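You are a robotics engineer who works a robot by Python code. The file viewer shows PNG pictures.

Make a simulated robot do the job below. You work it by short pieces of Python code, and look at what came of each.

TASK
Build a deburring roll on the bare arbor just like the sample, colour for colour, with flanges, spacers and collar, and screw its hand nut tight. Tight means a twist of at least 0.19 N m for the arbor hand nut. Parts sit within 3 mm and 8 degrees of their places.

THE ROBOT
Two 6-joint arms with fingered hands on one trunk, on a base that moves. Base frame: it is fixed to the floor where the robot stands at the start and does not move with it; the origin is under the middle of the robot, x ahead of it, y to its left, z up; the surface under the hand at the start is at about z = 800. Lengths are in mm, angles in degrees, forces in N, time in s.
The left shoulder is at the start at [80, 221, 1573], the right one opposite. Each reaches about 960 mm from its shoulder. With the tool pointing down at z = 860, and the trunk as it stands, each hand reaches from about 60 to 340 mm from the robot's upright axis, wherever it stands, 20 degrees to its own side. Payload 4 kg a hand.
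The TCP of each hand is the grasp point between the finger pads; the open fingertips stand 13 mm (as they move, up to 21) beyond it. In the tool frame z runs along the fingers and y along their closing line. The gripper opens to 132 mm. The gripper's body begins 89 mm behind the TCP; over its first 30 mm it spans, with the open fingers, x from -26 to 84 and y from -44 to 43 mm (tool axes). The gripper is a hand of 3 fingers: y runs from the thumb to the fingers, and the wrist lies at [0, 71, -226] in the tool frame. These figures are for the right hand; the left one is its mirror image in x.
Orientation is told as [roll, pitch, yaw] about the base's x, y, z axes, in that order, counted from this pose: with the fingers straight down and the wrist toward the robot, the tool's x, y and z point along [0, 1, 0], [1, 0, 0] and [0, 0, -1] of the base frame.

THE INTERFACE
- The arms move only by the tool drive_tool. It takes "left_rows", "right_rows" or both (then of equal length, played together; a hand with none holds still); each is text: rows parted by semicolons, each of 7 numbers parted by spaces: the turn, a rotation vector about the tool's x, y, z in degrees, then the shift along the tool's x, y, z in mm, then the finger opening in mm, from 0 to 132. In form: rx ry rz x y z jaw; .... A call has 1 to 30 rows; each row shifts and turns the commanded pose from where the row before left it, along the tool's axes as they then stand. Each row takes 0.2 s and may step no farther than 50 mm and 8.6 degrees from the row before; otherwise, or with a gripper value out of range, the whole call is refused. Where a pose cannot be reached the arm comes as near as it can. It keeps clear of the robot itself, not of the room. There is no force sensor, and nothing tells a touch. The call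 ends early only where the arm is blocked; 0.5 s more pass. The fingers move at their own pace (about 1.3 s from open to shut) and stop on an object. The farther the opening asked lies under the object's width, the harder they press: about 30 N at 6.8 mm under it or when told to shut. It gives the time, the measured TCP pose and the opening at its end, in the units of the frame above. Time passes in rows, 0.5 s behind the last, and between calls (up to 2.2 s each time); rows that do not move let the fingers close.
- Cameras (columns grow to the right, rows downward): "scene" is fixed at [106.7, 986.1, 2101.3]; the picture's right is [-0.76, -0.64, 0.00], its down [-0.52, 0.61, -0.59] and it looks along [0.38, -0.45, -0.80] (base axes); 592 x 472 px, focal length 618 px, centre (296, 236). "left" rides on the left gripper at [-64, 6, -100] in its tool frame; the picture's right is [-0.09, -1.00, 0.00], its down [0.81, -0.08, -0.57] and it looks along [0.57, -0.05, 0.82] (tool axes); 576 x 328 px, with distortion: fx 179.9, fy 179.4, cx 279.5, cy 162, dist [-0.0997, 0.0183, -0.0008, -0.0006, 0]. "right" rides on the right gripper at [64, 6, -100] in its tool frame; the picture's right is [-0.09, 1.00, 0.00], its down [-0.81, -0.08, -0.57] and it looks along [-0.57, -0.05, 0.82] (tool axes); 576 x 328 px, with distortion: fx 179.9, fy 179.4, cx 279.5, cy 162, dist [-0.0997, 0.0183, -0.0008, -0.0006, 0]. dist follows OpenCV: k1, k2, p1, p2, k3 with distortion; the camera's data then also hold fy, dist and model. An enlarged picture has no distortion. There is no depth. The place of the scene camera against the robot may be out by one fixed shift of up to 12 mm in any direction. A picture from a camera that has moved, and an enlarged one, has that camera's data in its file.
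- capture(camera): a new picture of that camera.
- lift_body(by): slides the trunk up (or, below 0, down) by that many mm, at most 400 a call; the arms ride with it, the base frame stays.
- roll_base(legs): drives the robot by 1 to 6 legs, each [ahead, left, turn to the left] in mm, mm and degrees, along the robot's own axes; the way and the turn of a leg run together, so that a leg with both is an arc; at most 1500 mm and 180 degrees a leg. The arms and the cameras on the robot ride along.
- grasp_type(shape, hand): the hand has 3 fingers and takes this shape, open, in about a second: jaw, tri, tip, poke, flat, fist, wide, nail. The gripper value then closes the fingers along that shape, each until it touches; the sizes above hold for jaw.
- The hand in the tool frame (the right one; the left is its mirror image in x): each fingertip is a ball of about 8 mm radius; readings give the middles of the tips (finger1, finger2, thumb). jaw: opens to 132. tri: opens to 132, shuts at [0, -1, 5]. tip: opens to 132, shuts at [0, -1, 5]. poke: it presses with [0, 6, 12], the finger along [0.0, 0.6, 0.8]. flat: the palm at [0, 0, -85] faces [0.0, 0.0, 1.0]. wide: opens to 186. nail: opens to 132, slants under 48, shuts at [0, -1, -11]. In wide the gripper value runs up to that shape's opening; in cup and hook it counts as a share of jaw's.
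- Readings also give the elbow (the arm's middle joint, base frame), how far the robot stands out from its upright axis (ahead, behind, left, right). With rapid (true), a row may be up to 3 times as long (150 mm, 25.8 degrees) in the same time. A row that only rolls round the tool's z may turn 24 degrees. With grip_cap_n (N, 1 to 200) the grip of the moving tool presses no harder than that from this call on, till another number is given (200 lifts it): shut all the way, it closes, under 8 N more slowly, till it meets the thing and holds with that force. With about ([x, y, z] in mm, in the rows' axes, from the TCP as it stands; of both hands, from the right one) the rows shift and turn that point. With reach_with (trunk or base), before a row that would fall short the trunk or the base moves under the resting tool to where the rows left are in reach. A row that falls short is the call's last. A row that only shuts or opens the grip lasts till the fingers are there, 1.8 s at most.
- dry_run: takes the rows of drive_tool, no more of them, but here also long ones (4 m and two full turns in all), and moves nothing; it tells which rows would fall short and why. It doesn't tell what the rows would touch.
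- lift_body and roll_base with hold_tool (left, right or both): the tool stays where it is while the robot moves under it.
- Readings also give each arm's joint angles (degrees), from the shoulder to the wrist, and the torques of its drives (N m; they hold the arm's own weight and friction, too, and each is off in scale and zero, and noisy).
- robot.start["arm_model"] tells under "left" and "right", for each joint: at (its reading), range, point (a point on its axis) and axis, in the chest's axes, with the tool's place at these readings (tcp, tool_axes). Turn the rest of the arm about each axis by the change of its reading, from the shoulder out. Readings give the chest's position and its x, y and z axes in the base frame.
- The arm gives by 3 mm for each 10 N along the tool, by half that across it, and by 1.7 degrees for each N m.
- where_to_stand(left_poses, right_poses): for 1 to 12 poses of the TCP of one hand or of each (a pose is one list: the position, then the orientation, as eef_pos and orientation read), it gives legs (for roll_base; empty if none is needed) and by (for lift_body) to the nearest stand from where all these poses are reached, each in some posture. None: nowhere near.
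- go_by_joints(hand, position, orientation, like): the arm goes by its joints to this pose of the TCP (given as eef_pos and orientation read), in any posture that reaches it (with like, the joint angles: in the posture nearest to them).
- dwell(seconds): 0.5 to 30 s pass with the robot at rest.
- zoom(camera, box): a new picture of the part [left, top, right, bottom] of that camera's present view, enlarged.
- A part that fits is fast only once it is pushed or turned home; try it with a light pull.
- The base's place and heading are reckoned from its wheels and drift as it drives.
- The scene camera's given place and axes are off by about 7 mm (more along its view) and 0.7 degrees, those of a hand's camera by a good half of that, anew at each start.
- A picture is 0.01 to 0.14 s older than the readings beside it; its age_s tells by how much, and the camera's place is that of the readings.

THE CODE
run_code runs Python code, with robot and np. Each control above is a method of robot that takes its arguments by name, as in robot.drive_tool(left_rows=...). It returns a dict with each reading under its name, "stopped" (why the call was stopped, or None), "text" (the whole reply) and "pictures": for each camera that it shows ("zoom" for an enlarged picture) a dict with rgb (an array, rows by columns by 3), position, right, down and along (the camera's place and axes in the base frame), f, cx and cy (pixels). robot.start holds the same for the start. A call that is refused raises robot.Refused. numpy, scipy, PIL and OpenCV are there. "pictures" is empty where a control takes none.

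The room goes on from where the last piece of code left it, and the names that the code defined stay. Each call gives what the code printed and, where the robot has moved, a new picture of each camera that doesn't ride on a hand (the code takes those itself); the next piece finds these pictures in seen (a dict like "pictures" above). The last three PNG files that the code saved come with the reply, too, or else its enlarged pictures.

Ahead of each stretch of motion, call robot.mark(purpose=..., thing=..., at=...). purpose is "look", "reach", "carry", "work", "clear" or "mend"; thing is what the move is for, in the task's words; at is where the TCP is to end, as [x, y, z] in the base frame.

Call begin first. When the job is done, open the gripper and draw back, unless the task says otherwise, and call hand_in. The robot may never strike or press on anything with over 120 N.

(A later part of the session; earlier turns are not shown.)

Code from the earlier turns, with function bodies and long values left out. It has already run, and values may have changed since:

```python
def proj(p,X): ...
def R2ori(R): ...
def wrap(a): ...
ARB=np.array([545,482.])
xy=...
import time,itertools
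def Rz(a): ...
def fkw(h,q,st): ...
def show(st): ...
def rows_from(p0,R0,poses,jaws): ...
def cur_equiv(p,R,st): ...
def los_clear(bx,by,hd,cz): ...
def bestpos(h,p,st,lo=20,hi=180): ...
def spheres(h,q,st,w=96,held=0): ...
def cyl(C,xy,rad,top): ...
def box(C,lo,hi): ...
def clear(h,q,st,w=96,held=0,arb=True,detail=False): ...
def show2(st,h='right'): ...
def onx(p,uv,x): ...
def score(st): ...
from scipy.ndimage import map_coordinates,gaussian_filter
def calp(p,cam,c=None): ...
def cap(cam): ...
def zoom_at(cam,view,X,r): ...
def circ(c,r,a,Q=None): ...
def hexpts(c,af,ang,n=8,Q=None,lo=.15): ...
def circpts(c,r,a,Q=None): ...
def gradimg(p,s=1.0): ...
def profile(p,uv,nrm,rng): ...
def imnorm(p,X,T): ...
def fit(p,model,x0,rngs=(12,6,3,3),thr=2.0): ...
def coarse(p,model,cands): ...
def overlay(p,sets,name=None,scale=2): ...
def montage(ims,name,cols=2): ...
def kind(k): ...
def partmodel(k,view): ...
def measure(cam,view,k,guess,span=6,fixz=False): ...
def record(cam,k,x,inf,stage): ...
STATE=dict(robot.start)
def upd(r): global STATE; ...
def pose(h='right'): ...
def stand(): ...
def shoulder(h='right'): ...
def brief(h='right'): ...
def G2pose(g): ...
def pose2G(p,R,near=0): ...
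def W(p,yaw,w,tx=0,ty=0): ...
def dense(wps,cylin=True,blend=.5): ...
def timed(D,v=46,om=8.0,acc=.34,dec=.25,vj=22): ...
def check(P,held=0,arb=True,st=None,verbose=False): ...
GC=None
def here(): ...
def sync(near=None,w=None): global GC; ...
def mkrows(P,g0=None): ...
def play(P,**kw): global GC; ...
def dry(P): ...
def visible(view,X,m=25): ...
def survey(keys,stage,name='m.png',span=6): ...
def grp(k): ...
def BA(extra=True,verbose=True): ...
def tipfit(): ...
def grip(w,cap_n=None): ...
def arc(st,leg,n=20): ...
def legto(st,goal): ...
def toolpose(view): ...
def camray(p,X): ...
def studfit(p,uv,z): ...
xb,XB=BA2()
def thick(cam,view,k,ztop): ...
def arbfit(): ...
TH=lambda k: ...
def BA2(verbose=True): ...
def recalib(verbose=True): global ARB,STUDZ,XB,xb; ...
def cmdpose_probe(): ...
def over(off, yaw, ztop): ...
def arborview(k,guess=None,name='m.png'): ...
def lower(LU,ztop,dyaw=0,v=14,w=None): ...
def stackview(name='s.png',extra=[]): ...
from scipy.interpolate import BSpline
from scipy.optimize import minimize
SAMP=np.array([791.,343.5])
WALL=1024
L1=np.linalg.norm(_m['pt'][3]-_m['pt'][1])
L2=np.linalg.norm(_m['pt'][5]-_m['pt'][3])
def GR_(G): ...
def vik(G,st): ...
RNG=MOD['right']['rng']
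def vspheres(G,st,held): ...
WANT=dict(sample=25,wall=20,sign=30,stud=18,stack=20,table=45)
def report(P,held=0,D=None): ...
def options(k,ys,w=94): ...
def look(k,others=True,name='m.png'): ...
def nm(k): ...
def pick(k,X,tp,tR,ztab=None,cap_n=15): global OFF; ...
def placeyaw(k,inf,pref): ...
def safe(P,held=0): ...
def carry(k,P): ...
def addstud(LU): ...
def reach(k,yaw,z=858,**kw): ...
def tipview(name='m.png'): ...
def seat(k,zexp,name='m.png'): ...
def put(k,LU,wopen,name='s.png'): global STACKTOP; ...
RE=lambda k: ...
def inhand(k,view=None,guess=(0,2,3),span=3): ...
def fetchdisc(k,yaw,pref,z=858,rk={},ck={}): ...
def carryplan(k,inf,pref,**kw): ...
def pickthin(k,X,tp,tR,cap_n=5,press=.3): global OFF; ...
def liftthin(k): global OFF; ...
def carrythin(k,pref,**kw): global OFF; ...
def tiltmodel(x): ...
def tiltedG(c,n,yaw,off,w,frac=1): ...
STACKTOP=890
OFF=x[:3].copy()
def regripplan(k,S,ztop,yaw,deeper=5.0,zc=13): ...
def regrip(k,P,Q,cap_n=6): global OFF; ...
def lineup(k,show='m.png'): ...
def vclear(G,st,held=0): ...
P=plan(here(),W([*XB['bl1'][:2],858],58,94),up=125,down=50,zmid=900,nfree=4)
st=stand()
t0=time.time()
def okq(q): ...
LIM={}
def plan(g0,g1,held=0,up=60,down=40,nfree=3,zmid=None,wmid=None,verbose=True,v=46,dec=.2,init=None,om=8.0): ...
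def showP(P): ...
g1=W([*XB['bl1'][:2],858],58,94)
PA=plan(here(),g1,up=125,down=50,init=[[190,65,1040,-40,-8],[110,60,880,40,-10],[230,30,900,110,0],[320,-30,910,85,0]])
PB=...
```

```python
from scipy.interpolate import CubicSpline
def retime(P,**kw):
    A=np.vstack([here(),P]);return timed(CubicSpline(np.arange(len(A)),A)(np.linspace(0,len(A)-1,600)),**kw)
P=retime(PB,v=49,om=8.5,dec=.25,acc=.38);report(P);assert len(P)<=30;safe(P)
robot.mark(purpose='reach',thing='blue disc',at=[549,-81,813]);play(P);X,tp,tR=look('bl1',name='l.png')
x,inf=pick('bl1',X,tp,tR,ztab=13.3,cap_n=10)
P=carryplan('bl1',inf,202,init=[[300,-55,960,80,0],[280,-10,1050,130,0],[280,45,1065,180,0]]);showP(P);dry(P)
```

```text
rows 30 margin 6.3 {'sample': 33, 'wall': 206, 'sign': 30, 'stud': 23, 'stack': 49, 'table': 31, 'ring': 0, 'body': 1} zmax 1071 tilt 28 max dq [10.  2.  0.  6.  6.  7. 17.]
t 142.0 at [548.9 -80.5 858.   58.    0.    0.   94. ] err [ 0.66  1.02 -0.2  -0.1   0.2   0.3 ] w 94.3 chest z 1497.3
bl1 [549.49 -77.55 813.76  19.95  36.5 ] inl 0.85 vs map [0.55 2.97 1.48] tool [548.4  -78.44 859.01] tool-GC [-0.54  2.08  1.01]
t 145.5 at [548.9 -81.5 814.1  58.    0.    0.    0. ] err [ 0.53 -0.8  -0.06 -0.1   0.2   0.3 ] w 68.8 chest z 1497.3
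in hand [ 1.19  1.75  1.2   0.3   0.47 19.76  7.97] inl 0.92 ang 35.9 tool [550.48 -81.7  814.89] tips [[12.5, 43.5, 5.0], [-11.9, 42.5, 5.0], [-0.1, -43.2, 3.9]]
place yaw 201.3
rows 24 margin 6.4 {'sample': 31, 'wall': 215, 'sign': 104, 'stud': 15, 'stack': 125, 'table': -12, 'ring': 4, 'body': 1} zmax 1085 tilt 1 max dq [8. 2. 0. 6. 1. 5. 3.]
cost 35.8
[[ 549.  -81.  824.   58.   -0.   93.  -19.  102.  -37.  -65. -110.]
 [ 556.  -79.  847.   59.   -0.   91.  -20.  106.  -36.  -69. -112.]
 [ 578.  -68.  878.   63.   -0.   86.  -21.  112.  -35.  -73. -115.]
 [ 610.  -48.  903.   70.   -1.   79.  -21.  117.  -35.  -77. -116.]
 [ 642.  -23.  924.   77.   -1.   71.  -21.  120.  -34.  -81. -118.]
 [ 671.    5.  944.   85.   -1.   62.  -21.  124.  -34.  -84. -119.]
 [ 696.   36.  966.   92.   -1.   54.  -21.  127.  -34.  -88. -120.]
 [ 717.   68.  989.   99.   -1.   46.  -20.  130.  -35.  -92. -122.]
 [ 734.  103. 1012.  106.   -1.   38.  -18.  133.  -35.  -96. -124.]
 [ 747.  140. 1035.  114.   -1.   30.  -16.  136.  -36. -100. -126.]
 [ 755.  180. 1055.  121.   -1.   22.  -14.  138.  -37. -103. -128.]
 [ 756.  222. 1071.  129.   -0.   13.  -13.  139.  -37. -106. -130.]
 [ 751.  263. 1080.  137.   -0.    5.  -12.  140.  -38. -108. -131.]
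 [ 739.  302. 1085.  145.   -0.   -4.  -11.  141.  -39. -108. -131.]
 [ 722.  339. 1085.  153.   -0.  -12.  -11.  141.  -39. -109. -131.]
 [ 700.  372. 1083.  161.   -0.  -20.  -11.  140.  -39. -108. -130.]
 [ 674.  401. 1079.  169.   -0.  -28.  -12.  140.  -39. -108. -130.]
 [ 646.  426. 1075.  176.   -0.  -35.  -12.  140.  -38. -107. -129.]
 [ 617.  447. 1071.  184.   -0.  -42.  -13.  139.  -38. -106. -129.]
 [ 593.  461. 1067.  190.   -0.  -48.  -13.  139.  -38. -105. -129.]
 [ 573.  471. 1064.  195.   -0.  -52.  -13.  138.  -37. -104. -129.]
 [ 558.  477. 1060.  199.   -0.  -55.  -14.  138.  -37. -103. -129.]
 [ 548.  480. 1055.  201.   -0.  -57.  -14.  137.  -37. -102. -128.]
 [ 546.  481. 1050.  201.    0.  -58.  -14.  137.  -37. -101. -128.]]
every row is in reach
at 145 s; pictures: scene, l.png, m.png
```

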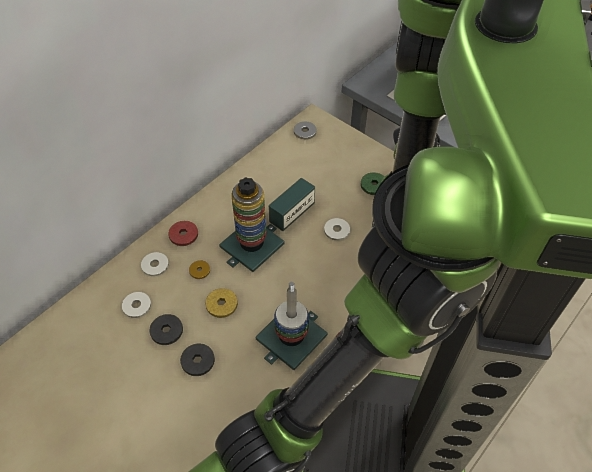

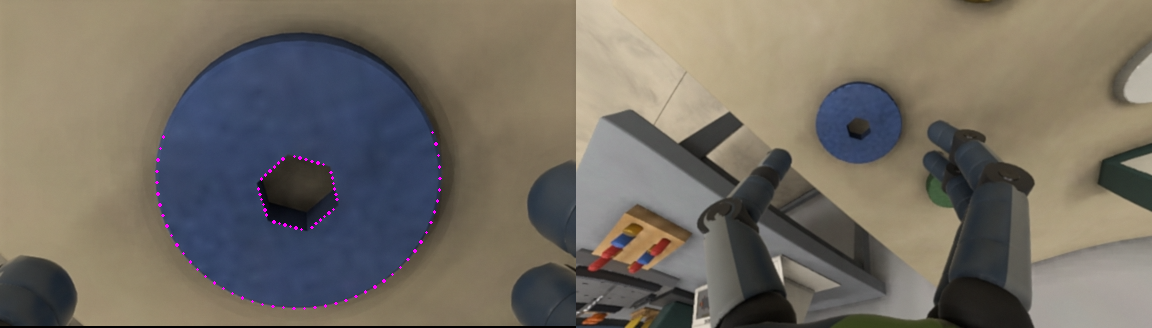

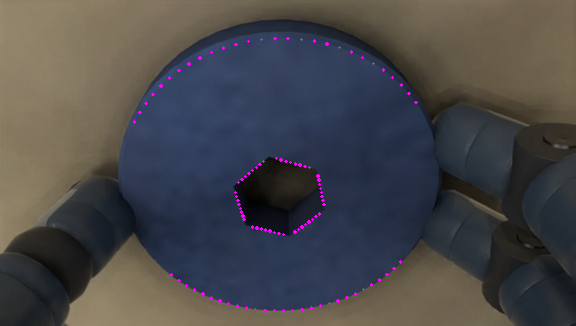

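```python
carry('bl1',P);assert STATE['right_gripper_width']>55;LU=lineup('bl1')
```

```text
t 150.8 at [ 546.2  480.7 1049.8  201.3    0.     0.     0. ] err [ 2.13  0.02 -0.01  0.12 -0.4   0.  ] w 68.4 chest z 1496.1
bl1 in hand [ 0.71  1.43  1.5   0.44  1.14 19.87  7.38] inl 0.90 | hand-cam shift [-0.87 -0.03] inl 0.42 | scene shift [ 0.39 -0.42] inl 0.50 | d [ 0.22 -0.22  0.2 ] -> off [ 0.59  0.83 16.45] tilt [ 0.4 -1.1] ang 58.7
at 151 s; pictures: scene, m.png
```

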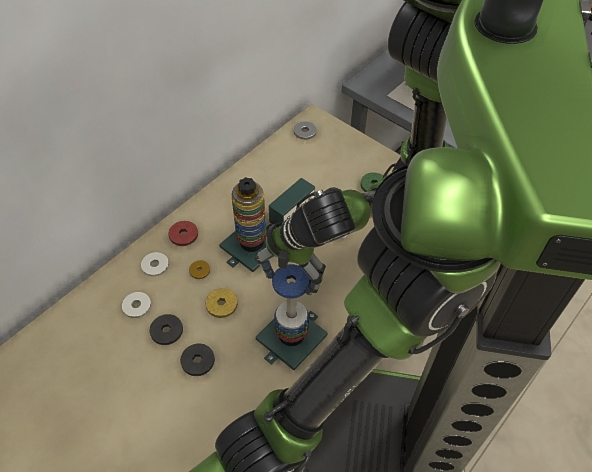

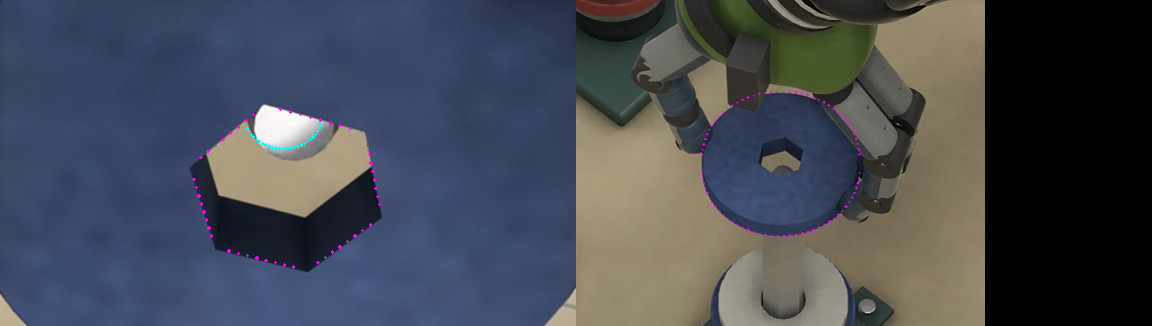

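```python
def chroma(p):
    im=np.asarray(p['rgb'],float)+8;c=(im[...,0]-im[...,2])/im.sum(-1)*1500;q={k:v for k,v in p.items() if k not in('g','gx','gy')}
    g=gaussian_filter(np.clip(c,-20,200),1.3)/1.7;q['g']=np.stack([g]*3,-1);return q
def lineup(k,show='m.png'):
    V=cap('right');x,inf=inhand(k,V,guess=OFF,span=2);sc=1.02 if k[0]=='w' else 1.006 if kind(k)[1]=='h' else 1.0
    c=V['position']+(inf['c']-V['position'])*sc;S=np.r_[ARB,STUDZ]
    ph=zoom_at('right',V,c,15);v=ph['position']-S;a0=np.arctan2(v[1],v[0]);a=a0+np.pi+np.linspace(-1.2,1.2,26)
    m=lambda y:circpts([y[0],y[1],STUDZ],5.0,a);g=np.arange(-4.5,4.6,.3);best=None
    for im in (chroma(ph),ph):
        y=coarse(im,m,[[S[0]+i,S[1]+j] for i in g for j in g]);y,i1=fit(im,m,y,(4,3,2),thr=1.2)
        if best is None or i1['inl']>best[1]['inl']+.1: best=(y,i1)
    y,i1=best;S1=np.r_[y,STUDZ];u1=S1-ph['position'];u1/=np.linalg.norm(u1)
    sv=cap('scene');R=kind(k)[0];ps=zoom_at('scene',sv,c,R+6);vv=ps['position']-c;b0=np.arctan2(vv[1],vv[0]);ch=1.0 if kind(k)[1]=='h' else .5
    def m2(y):
        P,T=circpts([y[0],y[1],c[2]-ch*.5],R-ch*.3,b0+np.linspace(1.6,2*np.pi-1.6,40));P2,T2=circpts([y[0],y[1],c[2]-TH(k)+ch],R,b0+np.linspace(-1.5,1.5,40))
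        P3,T3=(circpts([y[0],y[1],c[2]],x[5]*sc,np.linspace(0,6.28,36)) if ch<1 else hexpts([y[0],y[1],c[2]],x[5]*sc,inf['ang'],6))
        return np.r_[P,P2,P3],np.r_[T,T2,T3]
    g=np.arange(-4,4.1,.5);y2=coarse(ps,m2,[[c[0]+i,c[1]+j] for i in g for j in g]);y2,i2=fit(ps,m2,y2,(3,2,2))
    C2=np.r_[y2,c[2]];u2=C2-ps['position'];u2/=np.linalg.norm(u2);lat=np.array([-np.sin(b0),np.cos(b0),0]);al=np.cross(u2,lat)
    M1=np.eye(3)-np.outer(u1,u1);M2=np.outer(lat,lat)/.35**2+np.outer(al,al)/.45**2;w1=1/.2**2 if i1['inl']>.6 else 0;w2=1 if i2['inl']>.35 else 0
    d=np.linalg.solve(w1*M1+w2*M2+np.eye(3)/1.0**2,w1*M1@(S-S1)+w2*M2@(C2-c));off=c+d-S
    print(k,'in hand',x.round(2),'inl %.2f'%inf['inl'],'| hand-cam shift',(S-S1)[:2],'inl %.2f'%i1['inl'],'| scene shift',(C2-c)[:2],'inl %.2f'%i2['inl'],'| d',d,'-> off',off,'tilt',(inf['n'][:2]*57.3).round(1),'ang %.1f'%inf['ang'])
    hole=(circ(inf['c'],x[5],np.linspace(0,6.28,40)) if kind(k)[1]=='c' else hexpts(inf['c'],x[5],inf['ang'])[0])
    if show: montage([overlay(ph,[(i1['uv'],'cyan'),(proj(ph,hole),'magenta')],scale=1),overlay(ps,[(i2['uv'],'magenta'),(proj(ps,circ(S,5,np.linspace(0,6.28,14))),'cyan')],scale=1).resize((409,326))],show)
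    return dict(off=off,x=x,inf=inf,tool=inf['tp']+d,ok=w1>0 and inf['inl']>.6,ok2=w2>0,S1=S1,ph=ph)
LU=lineup('bl1')
```

```text
bl1 in hand [ 0.71  1.42  1.51  0.41  1.14 19.88  7.42] inl 0.89 | hand-cam shift [ 0.9  -1.38] inl 1.00 | scene shift [ 0.3  -0.41] inl 0.56 | d [ 0.7  -0.87 -0.84] -> off [ 1.08  0.19 15.39] tilt [ 0.5 -1. ] ang 58.7
at 151 s; pictures: m.png
```

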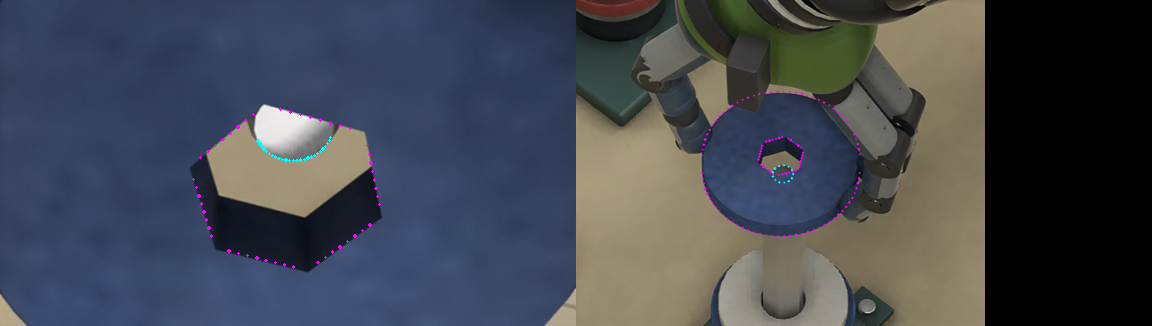

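```python
put('bl1',LU,90);recalib()
def options(k,ys,w=94,cz=None,zs=(813,850)):
    st=stand();st=st if cz is None else (*st[:3],cz)
    G=np.array([W([*XB[k][:2],z],y,w) for y in ys for z in zs]);q,mg,c=vclear(G,st);c.pop('table');c['body']=c['body']+20
    cm=np.array(list(c.values()));names=list(c)
    print(k,' '.join('%d:%d/%d%s'%(y,mg[2*i:2*i+2].min(),cm[:,2*i:2*i+2].min(),names[cm[:,2*i:2*i+2].min(1).argmin()][:2]) for i,y in enumerate(ys) if mg[2*i:2*i+2].min()>-1 and cm[:,2*i:2*i+2].min()>0))
for cz in (1497,1540,1582):
    print(cz)
    for k in ('w7','yel2','w5','gr2','yel1','collar','red1','w1','w2','fl1'): options(k,range(-75,230,15),2*kind(k)[0]+16,cz)
```

```text
rows 10 min margin 10.5 @0 min clear 104.5 @9 max dq [0. 1. 0. 2. 0. 2. 2.]
t 153.9 at [545.1 480.5 961.5 201.7   0.    0.   90. ] err [ 0.32 -1.5   1.9   0.06 -0.1  -0.  ] w 88.4 chest z 1496.1
seat bl1 top 922.3 expected 922.0 lateral 0.4 inl 0.63
cal [-1.25 -2.1  -1.32 -0.15 -0.21 -0.17] sd [0.38 0.52 0.58 0.1  0.08 0.08] 
scene [-5.32  8.33 10.82  0.36  0.26 -0.07] scale% [-1.19 -0.52 -0.77 -1.4 ] ztab 800.35 drift [-0.38 -2.76  0.11] cost 33.5 n 64 
stud [ 545.1   479.68 1032.36] [0.38 0.4  0.82]
1497
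w7 -75:0/0bo 30:2/25bo 45:2/72bo 60:2/96bo 75:2/117bo 90:2/132bo 105:2/119bo 120:2/100bo 135:0/82bo
yel2 -15:3/31bo 0:10/27bo 15:17/22bo 30:26/17bo 45:25/11bo 60:22/6bo 75:18/0bo
w5 -75:2/21bo 45:0/3bo 225:32/1bo
gr2 15:3/79bo 30:10/75bo 45:19/70bo 60:29/66bo 75:39/55bo 90:39/49bo 105:35/48bo 120:12/49bo 150:22/49bo 165:19/52bo 180:17/56bo 195:15/61bo 210:15/67bo 225:15/72bo
yel1 -75:42/30sa -60:33/31sa -45:24/35sa -30:15/43sa -15:7/53sa 0:1/63sa 105:2/57bo 120:9/50st 135:17/43st 150:26/36st 165:35/35st 180:44/41st 195:42/44st 210:23/54st 225:1/65sa
collar -45:19/1sa -30:12/13sa -15:6/28sa 0:2/41sa 15:0/53sa 60:0/46sa 75:1/45sa 90:6/49sa 105:12/58bo 120:19/54sa 135:27/38sa 150:36/27sa 165:45/22sa 180:42/26sa 195:25/37sa 210:3/22sa 225:3/8sa
red1 105:3/13wa 120:20/18wa 135:37/15wa 150:48/5wa
w1 150:0/21wa 165:15/15wa 180:28/13wa 195:26/15wa 210:3/21wa 225:6/20wa
w2 195:1/37bo 210:10/42bo
fl1 90:31/8wa 105:41/10wa 120:33/15wa 135:17/13wa 210:33/4wa 225:17/2wa
1540
w7 -75:0/6bo -60:7/4bo -45:7/5bo 30:8/25bo 45:8/71bo 60:8/96bo 75:8/116bo 90:8/128bo 105:8/119bo 120:7/100bo 135:0/82bo
yel2 -45:0/41bo -30:4/38bo -15:9/35bo 0:15/31bo 15:22/26bo 30:27/22bo 45:27/16bo 60:25/11bo 75:18/6bo 90:6/4bo
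w5 -75:8/26bo -60:3/29bo 30:0/21bo 45:5/12bo 60:11/2bo 225:34/6bo
gr2 0:3/85bo 15:9/81bo 30:16/77bo 45:25/73bo 60:34/68bo 75:41/60bo 90:39/53bo 105:31/51bo 120:14/52bo 150:23/52bo 165:19/55bo 180:17/59bo 195:15/64bo 210:15/69bo 225:15/74bo
yel1 -75:48/30sa -60:39/31sa -45:29/40sa -30:21/48sa -15:14/60sa 0:8/62bo 15:4/59bo 30:1/55bo 45:0/52bo 60:0/51bo 75:1/50bo 90:5/51bo 105:9/53bo 120:16/56bo 135:23/54st 150:31/45st 165:41/43st 180:46/44st 195:37/47st 210:27/57st 225:2/65sa
collar -60:34/10sa -45:26/21sa -30:17/34sa -15:4/53sa 90:4/49sa 105:17/53bo 120:26/54sa 135:34/38sa 150:42/27sa 165:45/22sa 180:36/26sa 195:27/37sa 210:5/22sa 225:4/8sa
red1 135:2/15wa 150:17/5wa 210:0/5wa 225:21/5wa
w1 195:2/15wa 210:5/21wa 225:6/20wa
w2 
fl1 105:10/10wa 120:21/15wa 135:17/13wa
1582
w7 -75:0/13bo -60:13/11bo -45:13/12bo 30:13/26bo 45:13/71bo 60:13/96bo 75:13/113bo 90:13/123bo 105:13/119bo 120:13/100bo 135:0/82bo
yel2 -60:3/48bo -45:7/46bo -30:10/43bo -15:15/40bo 0:21/36bo 15:24/32bo 30:27/27bo 45:27/22bo 60:25/17bo 75:18/13bo 90:6/11bo
w5 -75:14/35bo -60:9/40bo -45:5/38si -30:2/30si -15:1/27si 0:2/28si 15:4/27si 30:7/30si 45:11/26bo 60:17/15bo 75:24/5bo 210:35/1bo 225:37/13bo
gr2 -75:4/93bo -60:2/94bo -45:1/94bo -30:3/93bo -15:5/91bo 0:9/88bo 15:15/85bo 30:22/81bo 45:30/76bo 60:40/71bo 75:41/67bo 90:36/61bo 105:25/57bo 120:17/56bo 135:0/55bo 150:20/56bo 165:19/59bo 180:17/63bo 195:15/68bo 210:15/73bo 225:15/78bo
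yel1 -75:42/30sa -60:45/31sa -45:36/40sa -30:28/54sa -15:22/61bo 0:11/56bo 15:2/50bo 90:4/40bo 105:13/44bo 120:23/49bo 135:30/54bo 150:38/58st 165:47/53st 180:40/48st 195:30/51st 210:21/59sa 225:3/65sa
collar -75:23/6sa -60:9/22sa 135:8/38sa 150:22/27sa 165:35/22sa 180:28/26sa 195:19/37sa 210:7/22sa 225:7/8sa
red1 210:1/5wa 225:4/5wa
w1 
w2 
fl1
at 154 s; pictures: scene, s.png
```

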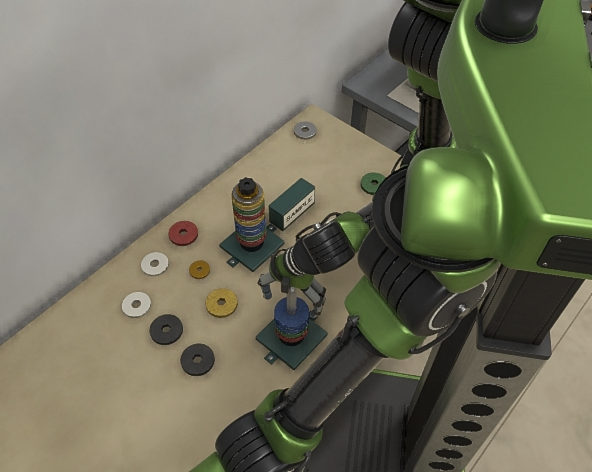

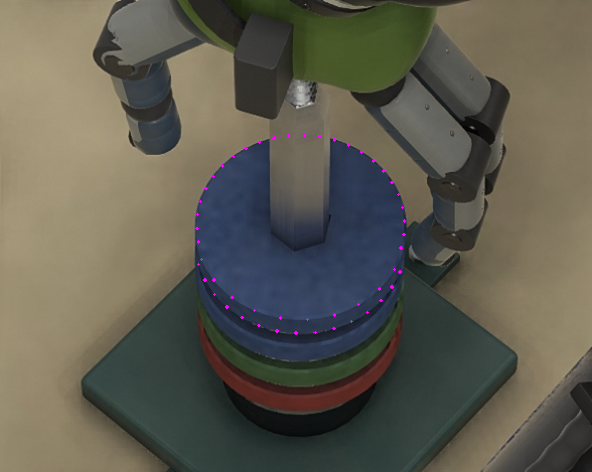

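```python
def pickthin(k,X,tp,tR,press=.9):
    global OFF
    d=X[:3]-(tp+tR@np.array([0,1.0,12.7-TH(k)-press]));g=here();a=g.copy();a[:3]+=d*[1,1,.45];a[4]=-.8;b=g.copy();b[:3]+=d;b[4]=-.8;b[6]=2*kind(k)[0]+10
    P=timed(dense([g,a,b],cylin=False),v=22,acc=.5,dec=.2);c=b.copy();c[6]=0
    robot.mark(purpose='reach',thing=nm(k),at=list(b[:3].round()))
    play(np.vstack([P,c]+[c+[0,0,z,0,0,0,0] for z in (.4,.8)]),grip_cap_n=5)
    x,inf=inhand(k,guess=(0,1,4));print('on table',x,'inl %.2f'%inf['inl'],'tool',inf['tp'],'tips',STATE['right_fingertips']);OFF=x[:3].copy();inf['im'].save('m.png')
    return x,inf
X,tp,tR=reach('w2',206,z=848);x,inf=pickthin('w2',X,tp,tR)
xc,ic=measure('scene',cap('scene'),'collar',XB['collar'],3,fixz=True);print(xc,ic['inl'],XB['collar'])
```

```text
rows 16 margin 9.7 {'sample': 124, 'wall': 73, 'sign': 265, 'stud': 15, 'stack': 28, 'table': 21, 'ring': 0, 'body': 25} zmax 1065 tilt 0 max dq [ 7.  5.  0. 11.  4.  6.  8.]
cost 17.4
t 157.6 at [883.3 654.6 848.  206.    0.    0.   86. ] err [-0.42 -0.37 -0.5  -0.1  -0.3   0.2 ] w 85.9 chest z 1497.4
w2 [883.42 655.1  808.3   11.38   0.  ] inl 1.00 vs map [ 0.09  0.53 -0.05] tool [882.28 654.77 846.94] tool-GC [-1.04  0.19 -1.06]
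t 160.1 at [885.4 655.4 814.  206.   -0.8   0.    0. ] err [-1.07  0.75  0.44 -0.1   0.2  -0.3 ] w 62.2 chest z 1497.4
on table [ 1.62  0.37  4.36  0.82 -0.22 11.2   0.  ] inl 0.97 tool [886.13 656.33 813.32] tips [[11.8, 39.2, 5.4], [-11.7, 38.1, 4.8], [0.1, -41.2, 4.6]]
[840.18 486.08 808.25   6.5    0.  ] 0.9880952380952381 [840.44 486.04 808.25]
at 160 s; pictures: scene, l.png, m.png
```

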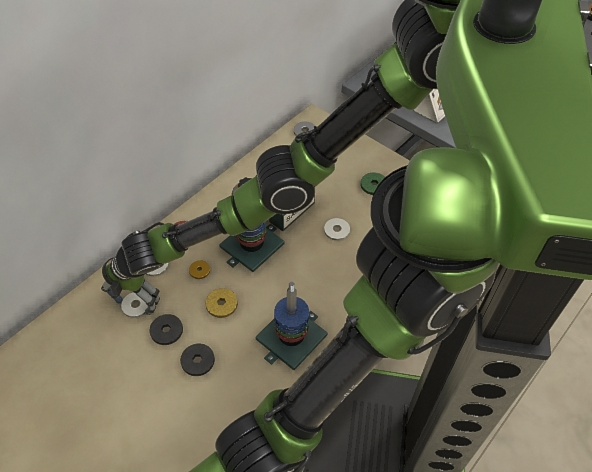

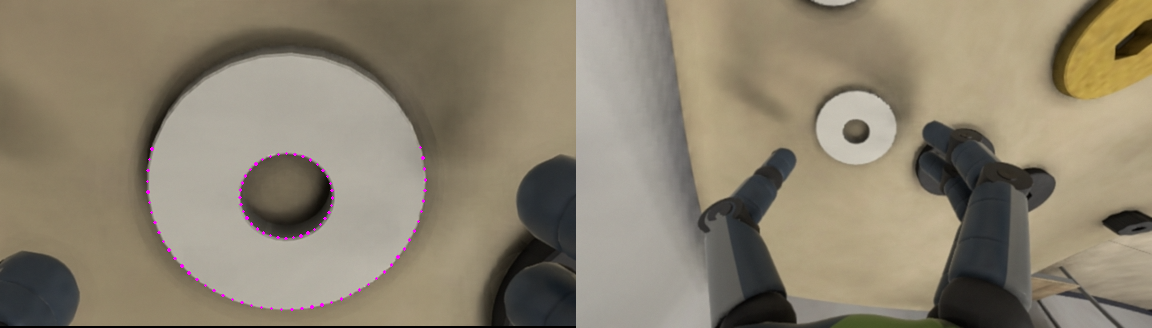

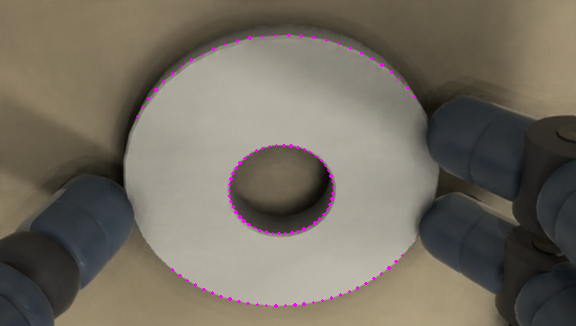

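```python
def liftthin(k,zs=(.5,1.2,2.5,5,10,16)):
    global OFF
    g=here();robot.mark(purpose='carry',thing=nm(k),at=list((g[:3]+[0,0,zs[-1]]).round()))
    play(np.array([g+[0,0,z,0,0,0,0] for z in zs]),grip_cap_n=2)
    x,inf=inhand(k,guess=OFF);print('lifted',x,'inl %.2f'%inf['inl']);inf['im'].save('m.png')
    assert STATE['right_gripper_width']>2*kind(k)[0]-11 and inf['inl']>.6 and x[2]<5.6,'slipped';OFF=x[:3].copy();return x,inf
x,inf=liftthin('w2')
P,Q=regripplan('w2',XB['collar'],808.3,186,deeper=4.5,zc=12);q,mg,cl=vclear(np.vstack([P,Q]),stand(),34);print(len(P),mg.min(),{k:v.min().round() for k,v in cl.items()})
assert cl['sample'].min()>20 and mg.min()>4
robot.mark(purpose='carry',thing='spacer',at=list(P[-1,:3].round()));play(P)
V=cap('right');x,inf=inhand('w2',V,guess=OFF);print(x,inf['inl'],'centre vs collar',inf['c']-XB['collar']);montage([inf['im'],overlay(zoom_at('scene',cap('scene'),XB['collar'],55),[],scale=1).resize((409,326))],'m.png')
```

```text
t 161.9 at [885.4 655.4 830.  206.   -0.8   0.    0. ] err [-3.27 -0.55  0.14 -0.3  -0.1  -0.2 ] w 61.5 chest z 1497.4
lifted [ 1.77  0.72  4.82  0.7  -0.86 11.17  0.  ] inl 0.93
13 20.885410511783082 {'sample': np.float64(33.0), 'wall': np.float64(77.0), 'sign': np.float64(153.0), 'stud': np.float64(112.0), 'stack': np.float64(156.0), 'table': np.float64(-8.0), 'ring': np.float64(222.0), 'body': np.float64(24.0)}
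t 164.9 at [841.9 488.4 823.1 186.   -0.8   0.    0. ] err [-1.17 -0.11  0.37  0.2  -0.1  -0.1 ] w 61.5 chest z 1496.5
[ 1.7   0.7   5.08  0.67 -0.66 11.18  0.  ] 0.9423076923076923 centre vs collar [0.49 0.4  9.93]
at 165 s; pictures: scene, m.png
```

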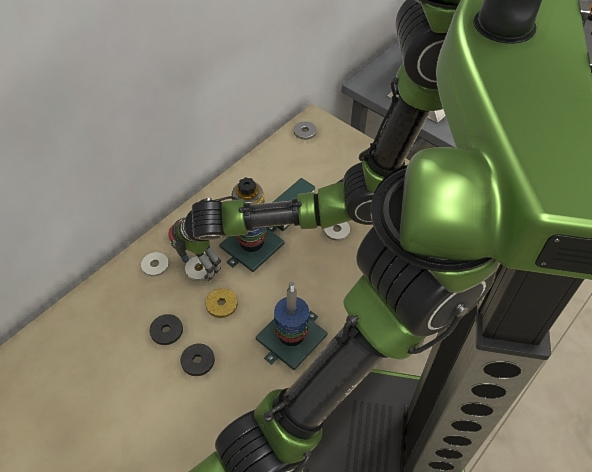

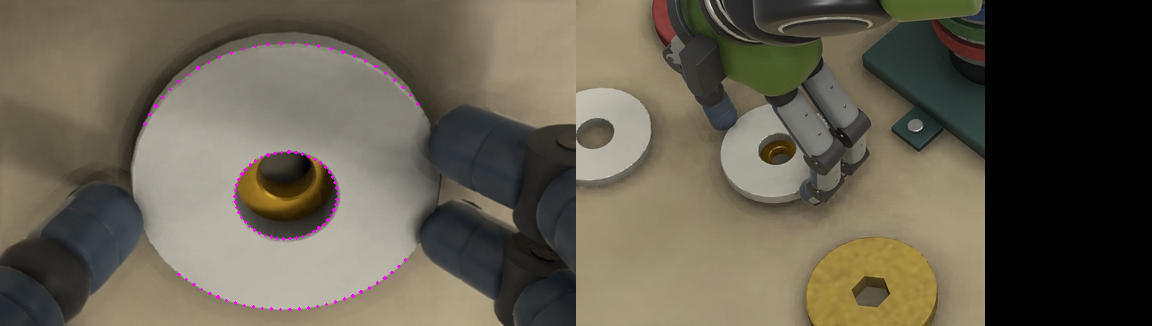

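```python
def deeper(k,dz=5.0,cap_n=6):
    global OFF
    o=here();o[6]=2*kind(k)[0]+5;d=o.copy();d[2]-=dz;d[4]=0;c=d.copy();c[6]=0
    robot.mark(purpose='reach',thing=nm(k),at=list(c[:3].round()));play(np.array([o,d,c]),grip_cap_n=cap_n)
    x,inf=inhand(k,guess=OFF-[0,0,dz]);print('regripped',x,'inl %.2f'%inf['inl'],STATE['right_fingertips']);OFF=x[:3].copy();return x,inf
OFF=x[:3].copy();x,inf=deeper('w2');assert x[2]<2 and inf['inl']>.6 and STATE['right_gripper_width']>57
P=carryplan('w2',inf,200);carry('w2',P);assert STATE['right_gripper_width']>50;LU=lineup('w2')
```

```text
t 167.2 at [841.9 488.4 818.1 186.    0.    0.    0. ] err [-1.27 -1.01 -0.03  0.3  -0.3   0.1 ] w 60.9 chest z 1496.5
regripped [ 0.72  1.29  0.54  0.47 -0.08 11.18  0.  ] inl 0.96 [[11.8, 39.2, 5.4], [-12.6, 39.0, 6.1], [-0.9, -39.6, 3.9]]
place yaw 200.0
rows 14 margin 10.0 {'sample': 31, 'wall': 115, 'sign': 152, 'stud': 12, 'stack': 84, 'table': -8, 'ring': 0, 'body': 52} zmax 1063 tilt 0 max dq [5. 3. 0. 8. 2. 6. 2.]
cost 13.6
t 170.5 at [ 546.1  480.8 1046.4  200.     0.     0.     0. ] err [ 2.93 -0.1   0.5   0.1  -0.1  -0.1 ] w 60.8 chest z 1497.2
w2 in hand [-0.76  1.07  2.48  0.54  1.97 11.4   0.  ] inl 0.83 | hand-cam shift [0.39 0.29] inl 1.00 | scene shift [ 1.94 -2.82] inl 0.51 | d [ 0.79 -1.07  2.27] -> off [ 1.77  1.05 11.77] tilt [ 0.4 -2. ] ang 50.1
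at 171 s; pictures: scene, m.png
```

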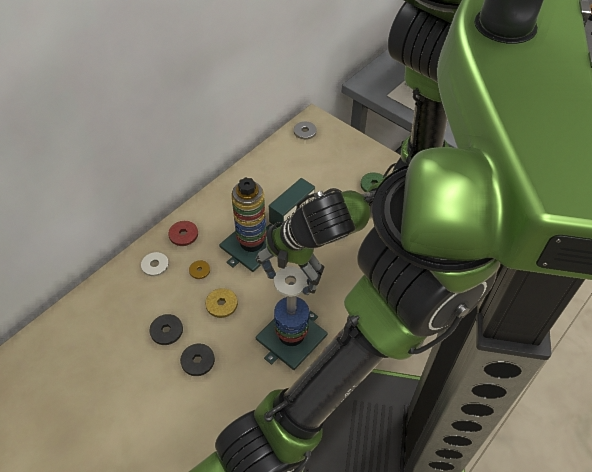

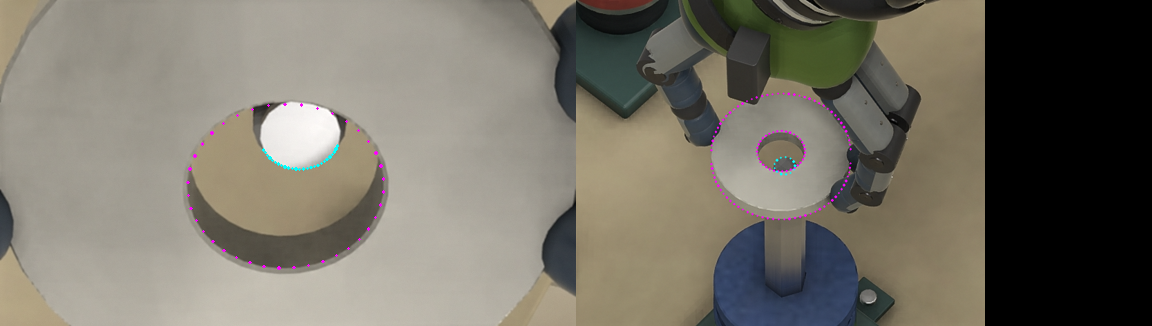

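```python
def lineup(k,show='m.png',depth=None):
    V=cap('right');x,inf=inhand(k,V,guess=OFF,span=2);sc=1.008 if k[0]=='w' else 1.003
    c=V['position']+(inf['c']-V['position'])*sc;S=np.r_[ARB,STUDZ];u0=c-V['position'];u0/=np.linalg.norm(u0)
    ph=zoom_at('right',V,c,15);v=ph['position']-S;a0=np.arctan2(v[1],v[0]);a=a0+np.pi+np.linspace(-1.2,1.2,26)
    m=lambda y:circpts([y[0],y[1],STUDZ],5.0,a);g=np.arange(-4.5,4.6,.3);best=None
    for im in (chroma(ph),ph):
        y=coarse(im,m,[[S[0]+i,S[1]+j] for i in g for j in g]);y,i1=fit(im,m,y,(4,3,2),thr=1.2)
        if best is None or i1['inl']>best[1]['inl']+.1: best=(y,i1)
    y,i1=best;S1=np.r_[y,STUDZ];u1=S1-ph['position'];u1/=np.linalg.norm(u1)
    sv=cap('scene');R=kind(k)[0];ps=zoom_at('scene',sv,c,R+6);vv=ps['position']-c;b0=np.arctan2(vv[1],vv[0]);ch=1.0 if kind(k)[1]=='h' else .5
    def m2(y):
        P,T=circpts([y[0],y[1],c[2]-ch*.5],R-ch*.3,b0+np.linspace(1.6,2*np.pi-1.6,40));P2,T2=circpts([y[0],y[1],c[2]-TH(k)+ch],R,b0+np.linspace(-1.5,1.5,40))
        P3,T3=(circpts([y[0],y[1],c[2]],x[5]*sc,np.linspace(0,6.28,36)) if ch<1 else hexpts([y[0],y[1],c[2]],x[5]*sc,inf['ang'],6))
        return np.r_[P,P2,P3],np.r_[T,T2,T3]
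    g=np.arange(-4.5,4.6,.5);y2=coarse(ps,m2,[[c[0]+i,c[1]+j] for i in g for j in g]);y2,i2=fit(ps,m2,y2,(3,2,2))
    C2=np.r_[y2,c[2]];u2=C2-ps['position'];u2/=np.linalg.norm(u2)
    M1=np.eye(3)-np.outer(u1,u1);M2=np.eye(3)-np.outer(u2,u2);w1=1/.2 if i1['inl']>.6 else 0;w2=1/.35 if i2['inl']>.35 else 0
    A=np.vstack([w1*np.c_[M1,np.zeros(3)],w2*M2@np.c_[np.eye(3),u0],np.diag([1,1,1,1/1.5])]);b=np.r_[w1*M1@(S-S1),w2*M2@(C2-c),np.zeros(4)]
    z=np.linalg.lstsq(A,b,rcond=None)[0];d=z[:3];off=c+d+u0*z[3]-S
    print(k,'in hand',x.round(2),'inl %.2f'%inf['inl'],'| hand-cam shift',(S-S1)[:2],'inl %.2f'%i1['inl'],'| scene shift',(C2-c)[:2],'inl %.2f'%i2['inl'],'| d,s',z,'-> off',off,'tilt',(inf['n'][:2]*57.3).round(1),'ang %.1f'%inf['ang'])
    hole=(circ(inf['c'],x[5],np.linspace(0,6.28,40)) if kind(k)[1]=='c' else hexpts(inf['c'],x[5],inf['ang'])[0])
    if show: montage([overlay(ph,[(i1['uv'],'cyan'),(proj(ph,hole),'magenta')],scale=1),overlay(ps,[(i2['uv'],'magenta'),(proj(ps,circ(S,5,np.linspace(0,6.28,14))),'cyan')],scale=1).resize((409,326))],show)
    return dict(off=off,x=x,inf=inf,tool=inf['tp']+d,ok=w1>0 and inf['inl']>.6,ok2=w2>0,S1=S1,ph=ph)
LU=lineup('w2',None)
put('w2',LU,88)
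```

```text
w2 in hand [-0.75  1.07  2.46  0.59  1.95 11.4   0.  ] inl 0.84 | hand-cam shift [0.4  0.29] inl 1.00 | scene shift [ 1.04 -1.45] inl 0.54 | d,s [ 0.42 -0.01  0.44 -1.15] -> off [ 1.83  0.72 12.15] tilt [ 0.4 -2. ] ang 50.1
rows 10 min margin 11.2 @0 min clear 103.7 @9 max dq [0. 1. 0. 2. 0. 2. 2.]
t 173.6 at [544.2 480.1 960.4 200.    0.    0.   88. ] err [-0.54 -2.18  0.47  0.1  -0.2  -0.2 ] w 86.6 chest z 1497.2
seat w2 top 930.5 expected 930.0 lateral -0.4 inl 0.78
at 174 s; pictures: scene, s.png
```

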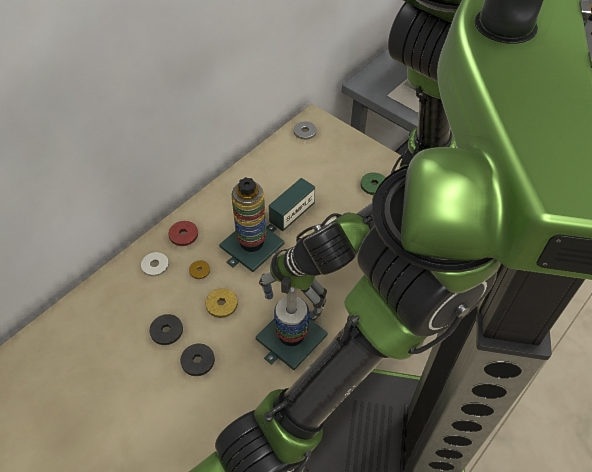

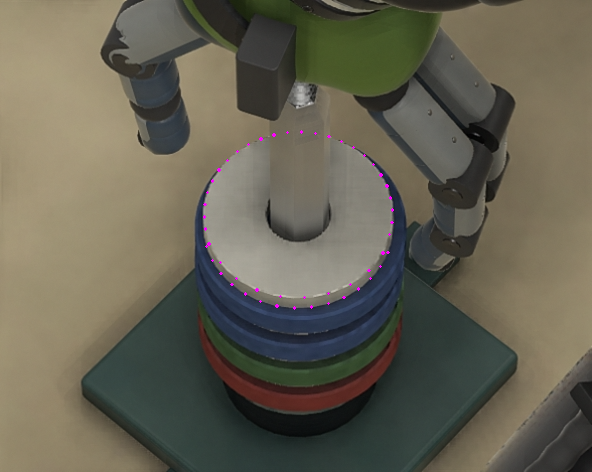

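```python
def lift(by):
    z0=STATE['chest position'][2];upd(robot.lift_body(by=by));assert not STATE['stopped'],STATE['text'];dz=STATE['chest position'][2]-z0;GC[2]+=by
    print('trunk',STATE['chest position'],'dz',dz,'err',(pose2G(*pose(),near=GC[3])-GC[:6]).round(1),STATE['trunk travel left (down, up)'])
robot.mark(purpose='clear',thing='spacer',at=[544,480,1046]);lift(86)
print(shoulder(),XB['w7'],XB['yel2'])
g1=W([*XB['w7'][:2],848],-52,86)
P=plan(here(),g1,up=25,down=25,init=[[280,45,1080,170,0],[280,-5,1050,115,0],[270,-50,940,50,0],[150,-62,880,-15,0]],v=49,om=8.5,dec=.25);showP(P);dry(P)
```

```text
trunk [292.7, 357.1, 1582.8] dz 85.59999999999991 err [ 0.1 -2.8 -1.   0.1 -0.2 -0.1] [-836.0, 4.0]
[472.35 202.33] [469.45 198.02 808.3 ] [494.13  65.01 812.43]
rows 33 margin 6.4 {'sample': 58, 'wall': 250, 'sign': 47, 'stud': 30, 'stack': 86, 'table': 21, 'ring': 0, 'body': -9} zmax 1061 tilt 2 max dq [7. 3. 0. 3. 4. 2. 7.]
cost 51.0
[[ 546.  477. 1056.  199.   -0.  -58.  -19.  126.  -37.  -91. -117.]
 [ 555.  465. 1061.  194.   -0.  -56.  -20.  128.  -37.  -93. -115.]
 [ 567.  447. 1059.  186.   -0.  -53.  -21.  128.  -38.  -96. -111.]
 [ 579.  427. 1053.  178.   -1.  -50.  -22.  128.  -39.  -98. -106.]
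 [ 590.  408. 1046.  169.   -1.  -47.  -24.  128.  -40. -100. -101.]
 [ 601.  391. 1036.  161.   -0.  -43.  -25.  127.  -40. -101.  -96.]
 [ 612.  374. 1025.  152.   -0.  -39.  -25.  125.  -40. -102.  -91.]
 [ 622.  357. 1014.  144.    0.  -35.  -25.  123.  -40. -104.  -87.]
 [ 631.  341. 1002.  135.    1.  -30.  -25.  121.  -40. -105.  -82.]
 [ 641.  324.  990.  127.    1.  -26.  -25.  119.  -40. -106.  -78.]
 [ 650.  307.  977.  118.    2.  -21.  -24.  117.  -39. -106.  -74.]
 [ 658.  290.  966.  110.    2.  -15.  -24.  114.  -39. -107.  -71.]
 [ 665.  272.  954.  101.    2.  -10.  -23.  111.  -38. -108.  -67.]
 [ 671.  253.  944.   93.    2.   -4.  -22.  109.  -37. -108.  -64.]
 [ 676.  233.  934.   84.    2.    3.  -21.  107.  -36. -108.  -61.]
 [ 680.  213.  926.   76.    2.    9.  -20.  105.  -35. -108.  -59.]
 [ 681.  192.  919.   67.    1.   16.  -20.  103.  -34. -108.  -57.]
 [ 680.  171.  913.   59.    1.   23.  -19.  102.  -32. -108.  -55.]
 [ 676.  149.  908.   50.    0.   29.  -19.  101.  -31. -108.  -53.]
 [ 668.  129.  903.   42.   -0.   36.  -19.  100.  -30. -108.  -50.]
 [ 656.  111.  898.   33.   -1.   42.  -19.  100.  -28. -108.  -48.]
 [ 639.   97.  894.   25.   -1.   49.  -20.  100.  -27. -108.  -45.]
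 [ 617.   89.  890.   16.   -1.   54.  -21.  100.  -25. -108.  -42.]
 [ 590.   88.  885.    8.   -1.   59.  -24.  101.  -23. -108.  -38.]
 [ 560.   96.  880.   -1.   -0.   64.  -26.  101.  -21. -109.  -34.]
 [ 530.  113.  875.   -9.    0.   67.  -30.  102.  -19. -109.  -28.]
 [ 503.  135.  870.  -17.    1.   70.  -33.  103.  -15. -108.  -22.]
 [ 483.  160.  867.  -26.    2.   72.  -36.  103.  -11. -108.  -16.]
 [ 473.  180.  867.  -34.    2.   74.  -38.  104.   -7. -107.   -9.]
 [ 470.  192.  867.  -42.    2.   77.  -40.  105.   -3. -106.   -4.]
 [ 470.  197.  864.  -48.    1.   80.  -41.  105.   -2. -105.   -2.]
 [ 470.  198.  857.  -51.    0.   84.  -41.  103.   -1. -103.   -2.]
 [ 469.  198.  848.  -52.    0.   84.  -40.  101.   -1. -101.   -2.]]
every row is in reach
at 175 s; pictures: scene
```

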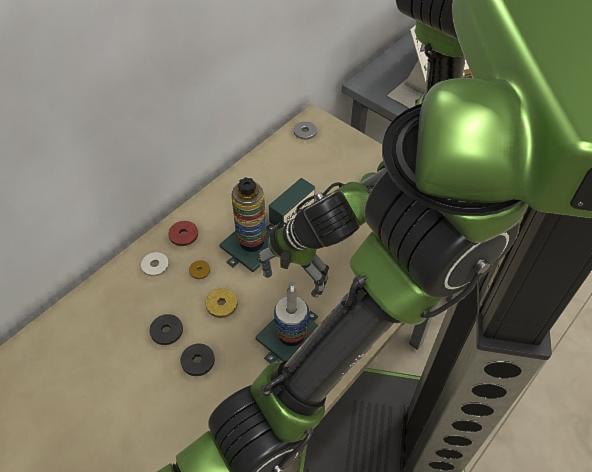

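```python
P0=P.copy();P0[:,4:6]=0;P=retime(P0,v=46,om=10.5,dec=.25);P[:,4:6]=0;report(P);safe(P)
robot.mark(purpose='reach',thing='spacer',at=[469,198,813])
try: play(P)
except robot.Refused as e: print('refused',e);raise
X,tp,tR=look('w7',name='l.png')
V=cap('right');xy,iy=measure('right',V,'yel2',XB['yel2'],4,fixz=True);print('yel2',xy,iy['inl'])
```

```text
rows 28 margin 5.4 {'sample': 59, 'wall': 250, 'sign': 48, 'stud': 31, 'stack': 87, 'table': 21, 'ring': 0, 'body': -9} zmax 1061 tilt 0 max dq [8. 5. 0. 3. 5. 3. 8.]
refused row 3 steps farther than a row can; nothing moved
Traceback (most recent call last):
  File "code82", line 4, in <module>
    try: play(P)
         ~~~~^^^
  File "code17", line 63, in play
    Q=P[i:i+30];r=upd(robot.drive_tool(right_rows=mkrows(Q),**kw));GC=np.array(Q[-1],float)
                      ~~~~~~~~~~~~~~~~^^^^^^^^^^^^^^^^^^^^^^^^^^^
Refused: row 3 steps farther than a row can; nothing moved
at 175 s; pictures: scene
```

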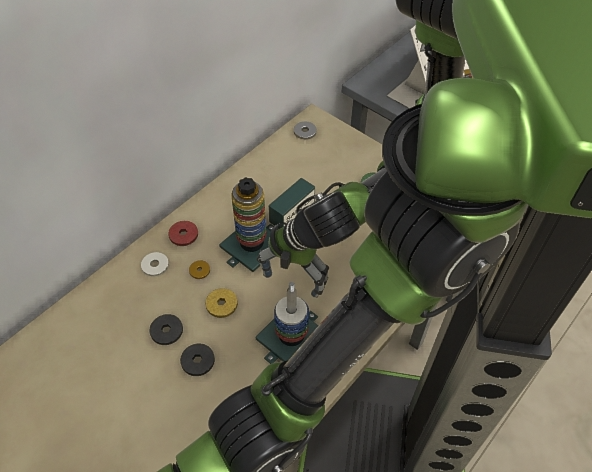

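```python
play(P,rapid=True)
X,tp,tR=look('w7',name='l.png')
V=cap('right');print(proj(V,XB['yel2']))
```

```text
t 181.3 at [469.4 198.  848.  -52.    0.    0.   86. ] err [-0.95 -2.22  2.   -0.1   0.   -0.2 ] w 86.1 chest z 1582.5
w7 [468.66 198.01 807.18  11.43   0.  ] inl 0.96 vs map [-0.79 -0.02 -1.12] tool [468.22 196.68 848.21] tool-GC [-1.23 -1.34  0.21]
[402.13 177.67]
at 181 s; pictures: scene, l.png
```

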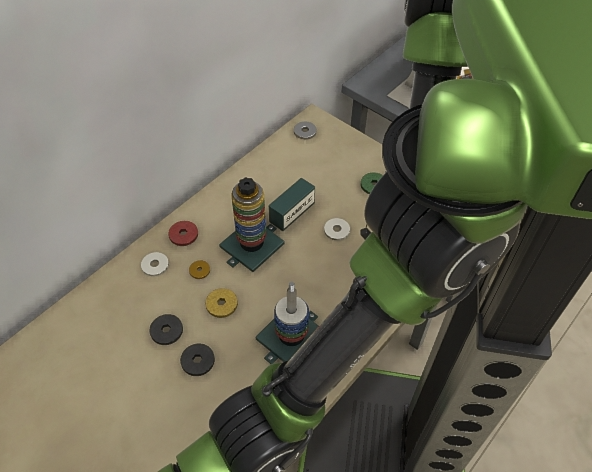

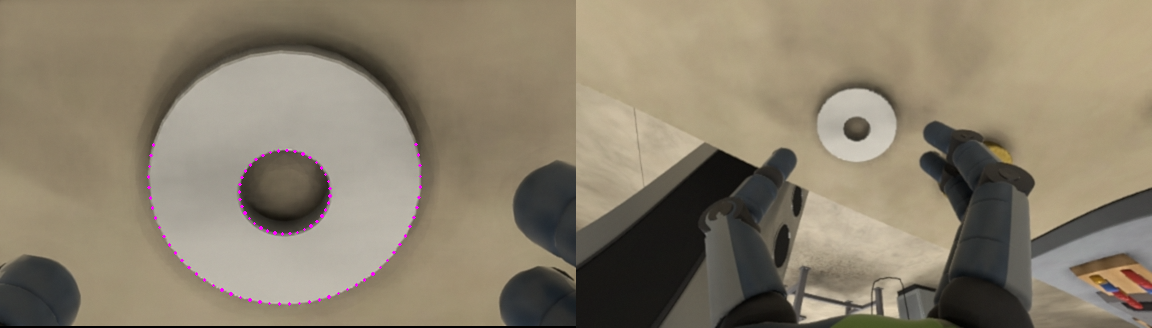

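```python
DANG={'yel2':34.4,'gr2':39.2,'red1':45.8,'yel1':33.2}
x,inf=pickthin('w7',X,tp,tR);x,inf=liftthin('w7')
def underdisc(kd,V,c0=None):
    c0=XB[kd] if c0 is None else c0;p=zoom_at('right',V,c0,43);v=p['position']-c0;a0=np.arctan2(v[1],v[0]);u=np.array([np.cos(a0),np.sin(a0),0])
    P0,_=hexpts([0,0,0],19.8,DANG[kd],8);keep=P0@u<2.5
    def m(y):
        c=np.r_[y[:2],c0[2]];P,T=hexpts(c,19.8,y[2],8);P2,T2=circpts(c-[0,0,11],38,a0+np.linspace(-.8,.8,15));P3,T3=circpts(c,37.1,a0+np.linspace(-.9,.9,15));return np.r_[P[keep],P2,P3],np.r_[T[keep],T2,T3]
    g=np.arange(-5,5.1,.4);y=coarse(p,m,[[c0[0]+i,c0[1]+j,DANG[kd]] for i in g for j in g]);y,i=fit(p,m,y,(4,3,2),thr=1.2);i['im']=overlay(p,[(i['uv'],'cyan')],scale=1);return y,i
def ontodisc(ks,kd,yaw,**kw):
    P,Q=regripplan(ks,XB[kd],812.3+4,yaw,zc=9);q,mg,cl=vclear(P,stand(),34);print(len(P),mg.min(),{k:v.min().round() for k,v in cl.items()})
    assert cl['sample'].min()>20 and cl['wall'].min()>8 and mg.min()>3
    t=robot.dry_run(right_rows=mkrows(P))['text'].split('\n')[0];assert t.startswith('every row'),t
    robot.mark(purpose='carry',thing='spacer',at=list(P[-1,:3].round()));play(P)
    V=cap('right');x,inf=inhand(ks,V,guess=OFF);c=V['position']+(inf['c']-V['position'])*1.008
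    y,i=underdisc(kd,V);print('spacer',x,'inl %.2f'%inf['inl'],'centre',c,'disc',y,'inl %.2f'%i['inl'],'offset',c[:2]-y[:2]);montage([inf['im'],i['im']],'m.png');return c,y,inf
c,y,inf=ontodisc('w7','yel2',-2)
```

```text
t 183.9 at [469.3 200.2 811.6 -52.   -0.8   0.    0. ] err [ 0.22 -1.35  3.63 -0.1   0.3  -0.2 ] w 61.8 chest z 1583.5
on table [ 0.58 -0.89  4.19  0.52 -0.28 11.2   0.  ] inl 0.93 tool [469.34 198.87 814.26] tips [[12.1, 37.1, 5.4], [-11.8, 38.4, 5.3], [0.7, -41.4, 4.0]]
t 185.5 at [469.3 200.2 827.6 -52.   -0.8   0.    0. ] err [-0.78 -1.65  0.13 -0.1   0.2  -0.2 ] w 61.3 chest z 1583.5
lifted [ 0.5  -0.5   4.74  0.36 -0.54 11.22  0.  ] inl 0.70
15 14.380978103291099 {'sample': np.float64(226.0), 'wall': np.float64(409.0), 'sign': np.float64(201.0), 'stud': np.float64(209.0), 'stack': np.float64(183.0), 'table': np.float64(3.0), 'ring': np.float64(215.0), 'body': np.float64(-6.0)}
t 189.0 at [495.5  65.4 830.6  -2.   -0.8   0.    0. ] err [-0.19 -2.89  1.33  0.1  -0.   -0.1 ] w 61.3 chest z 1582.6
spacer [ 0.53 -0.5   4.71  0.34 -0.59 11.18  0.  ] inl 0.77 centre [495.82  63.15 825.31] disc [495.68  63.18  31.58] inl 0.41 offset [ 0.14 -0.02]
at 189 s; pictures: scene, m.png
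```

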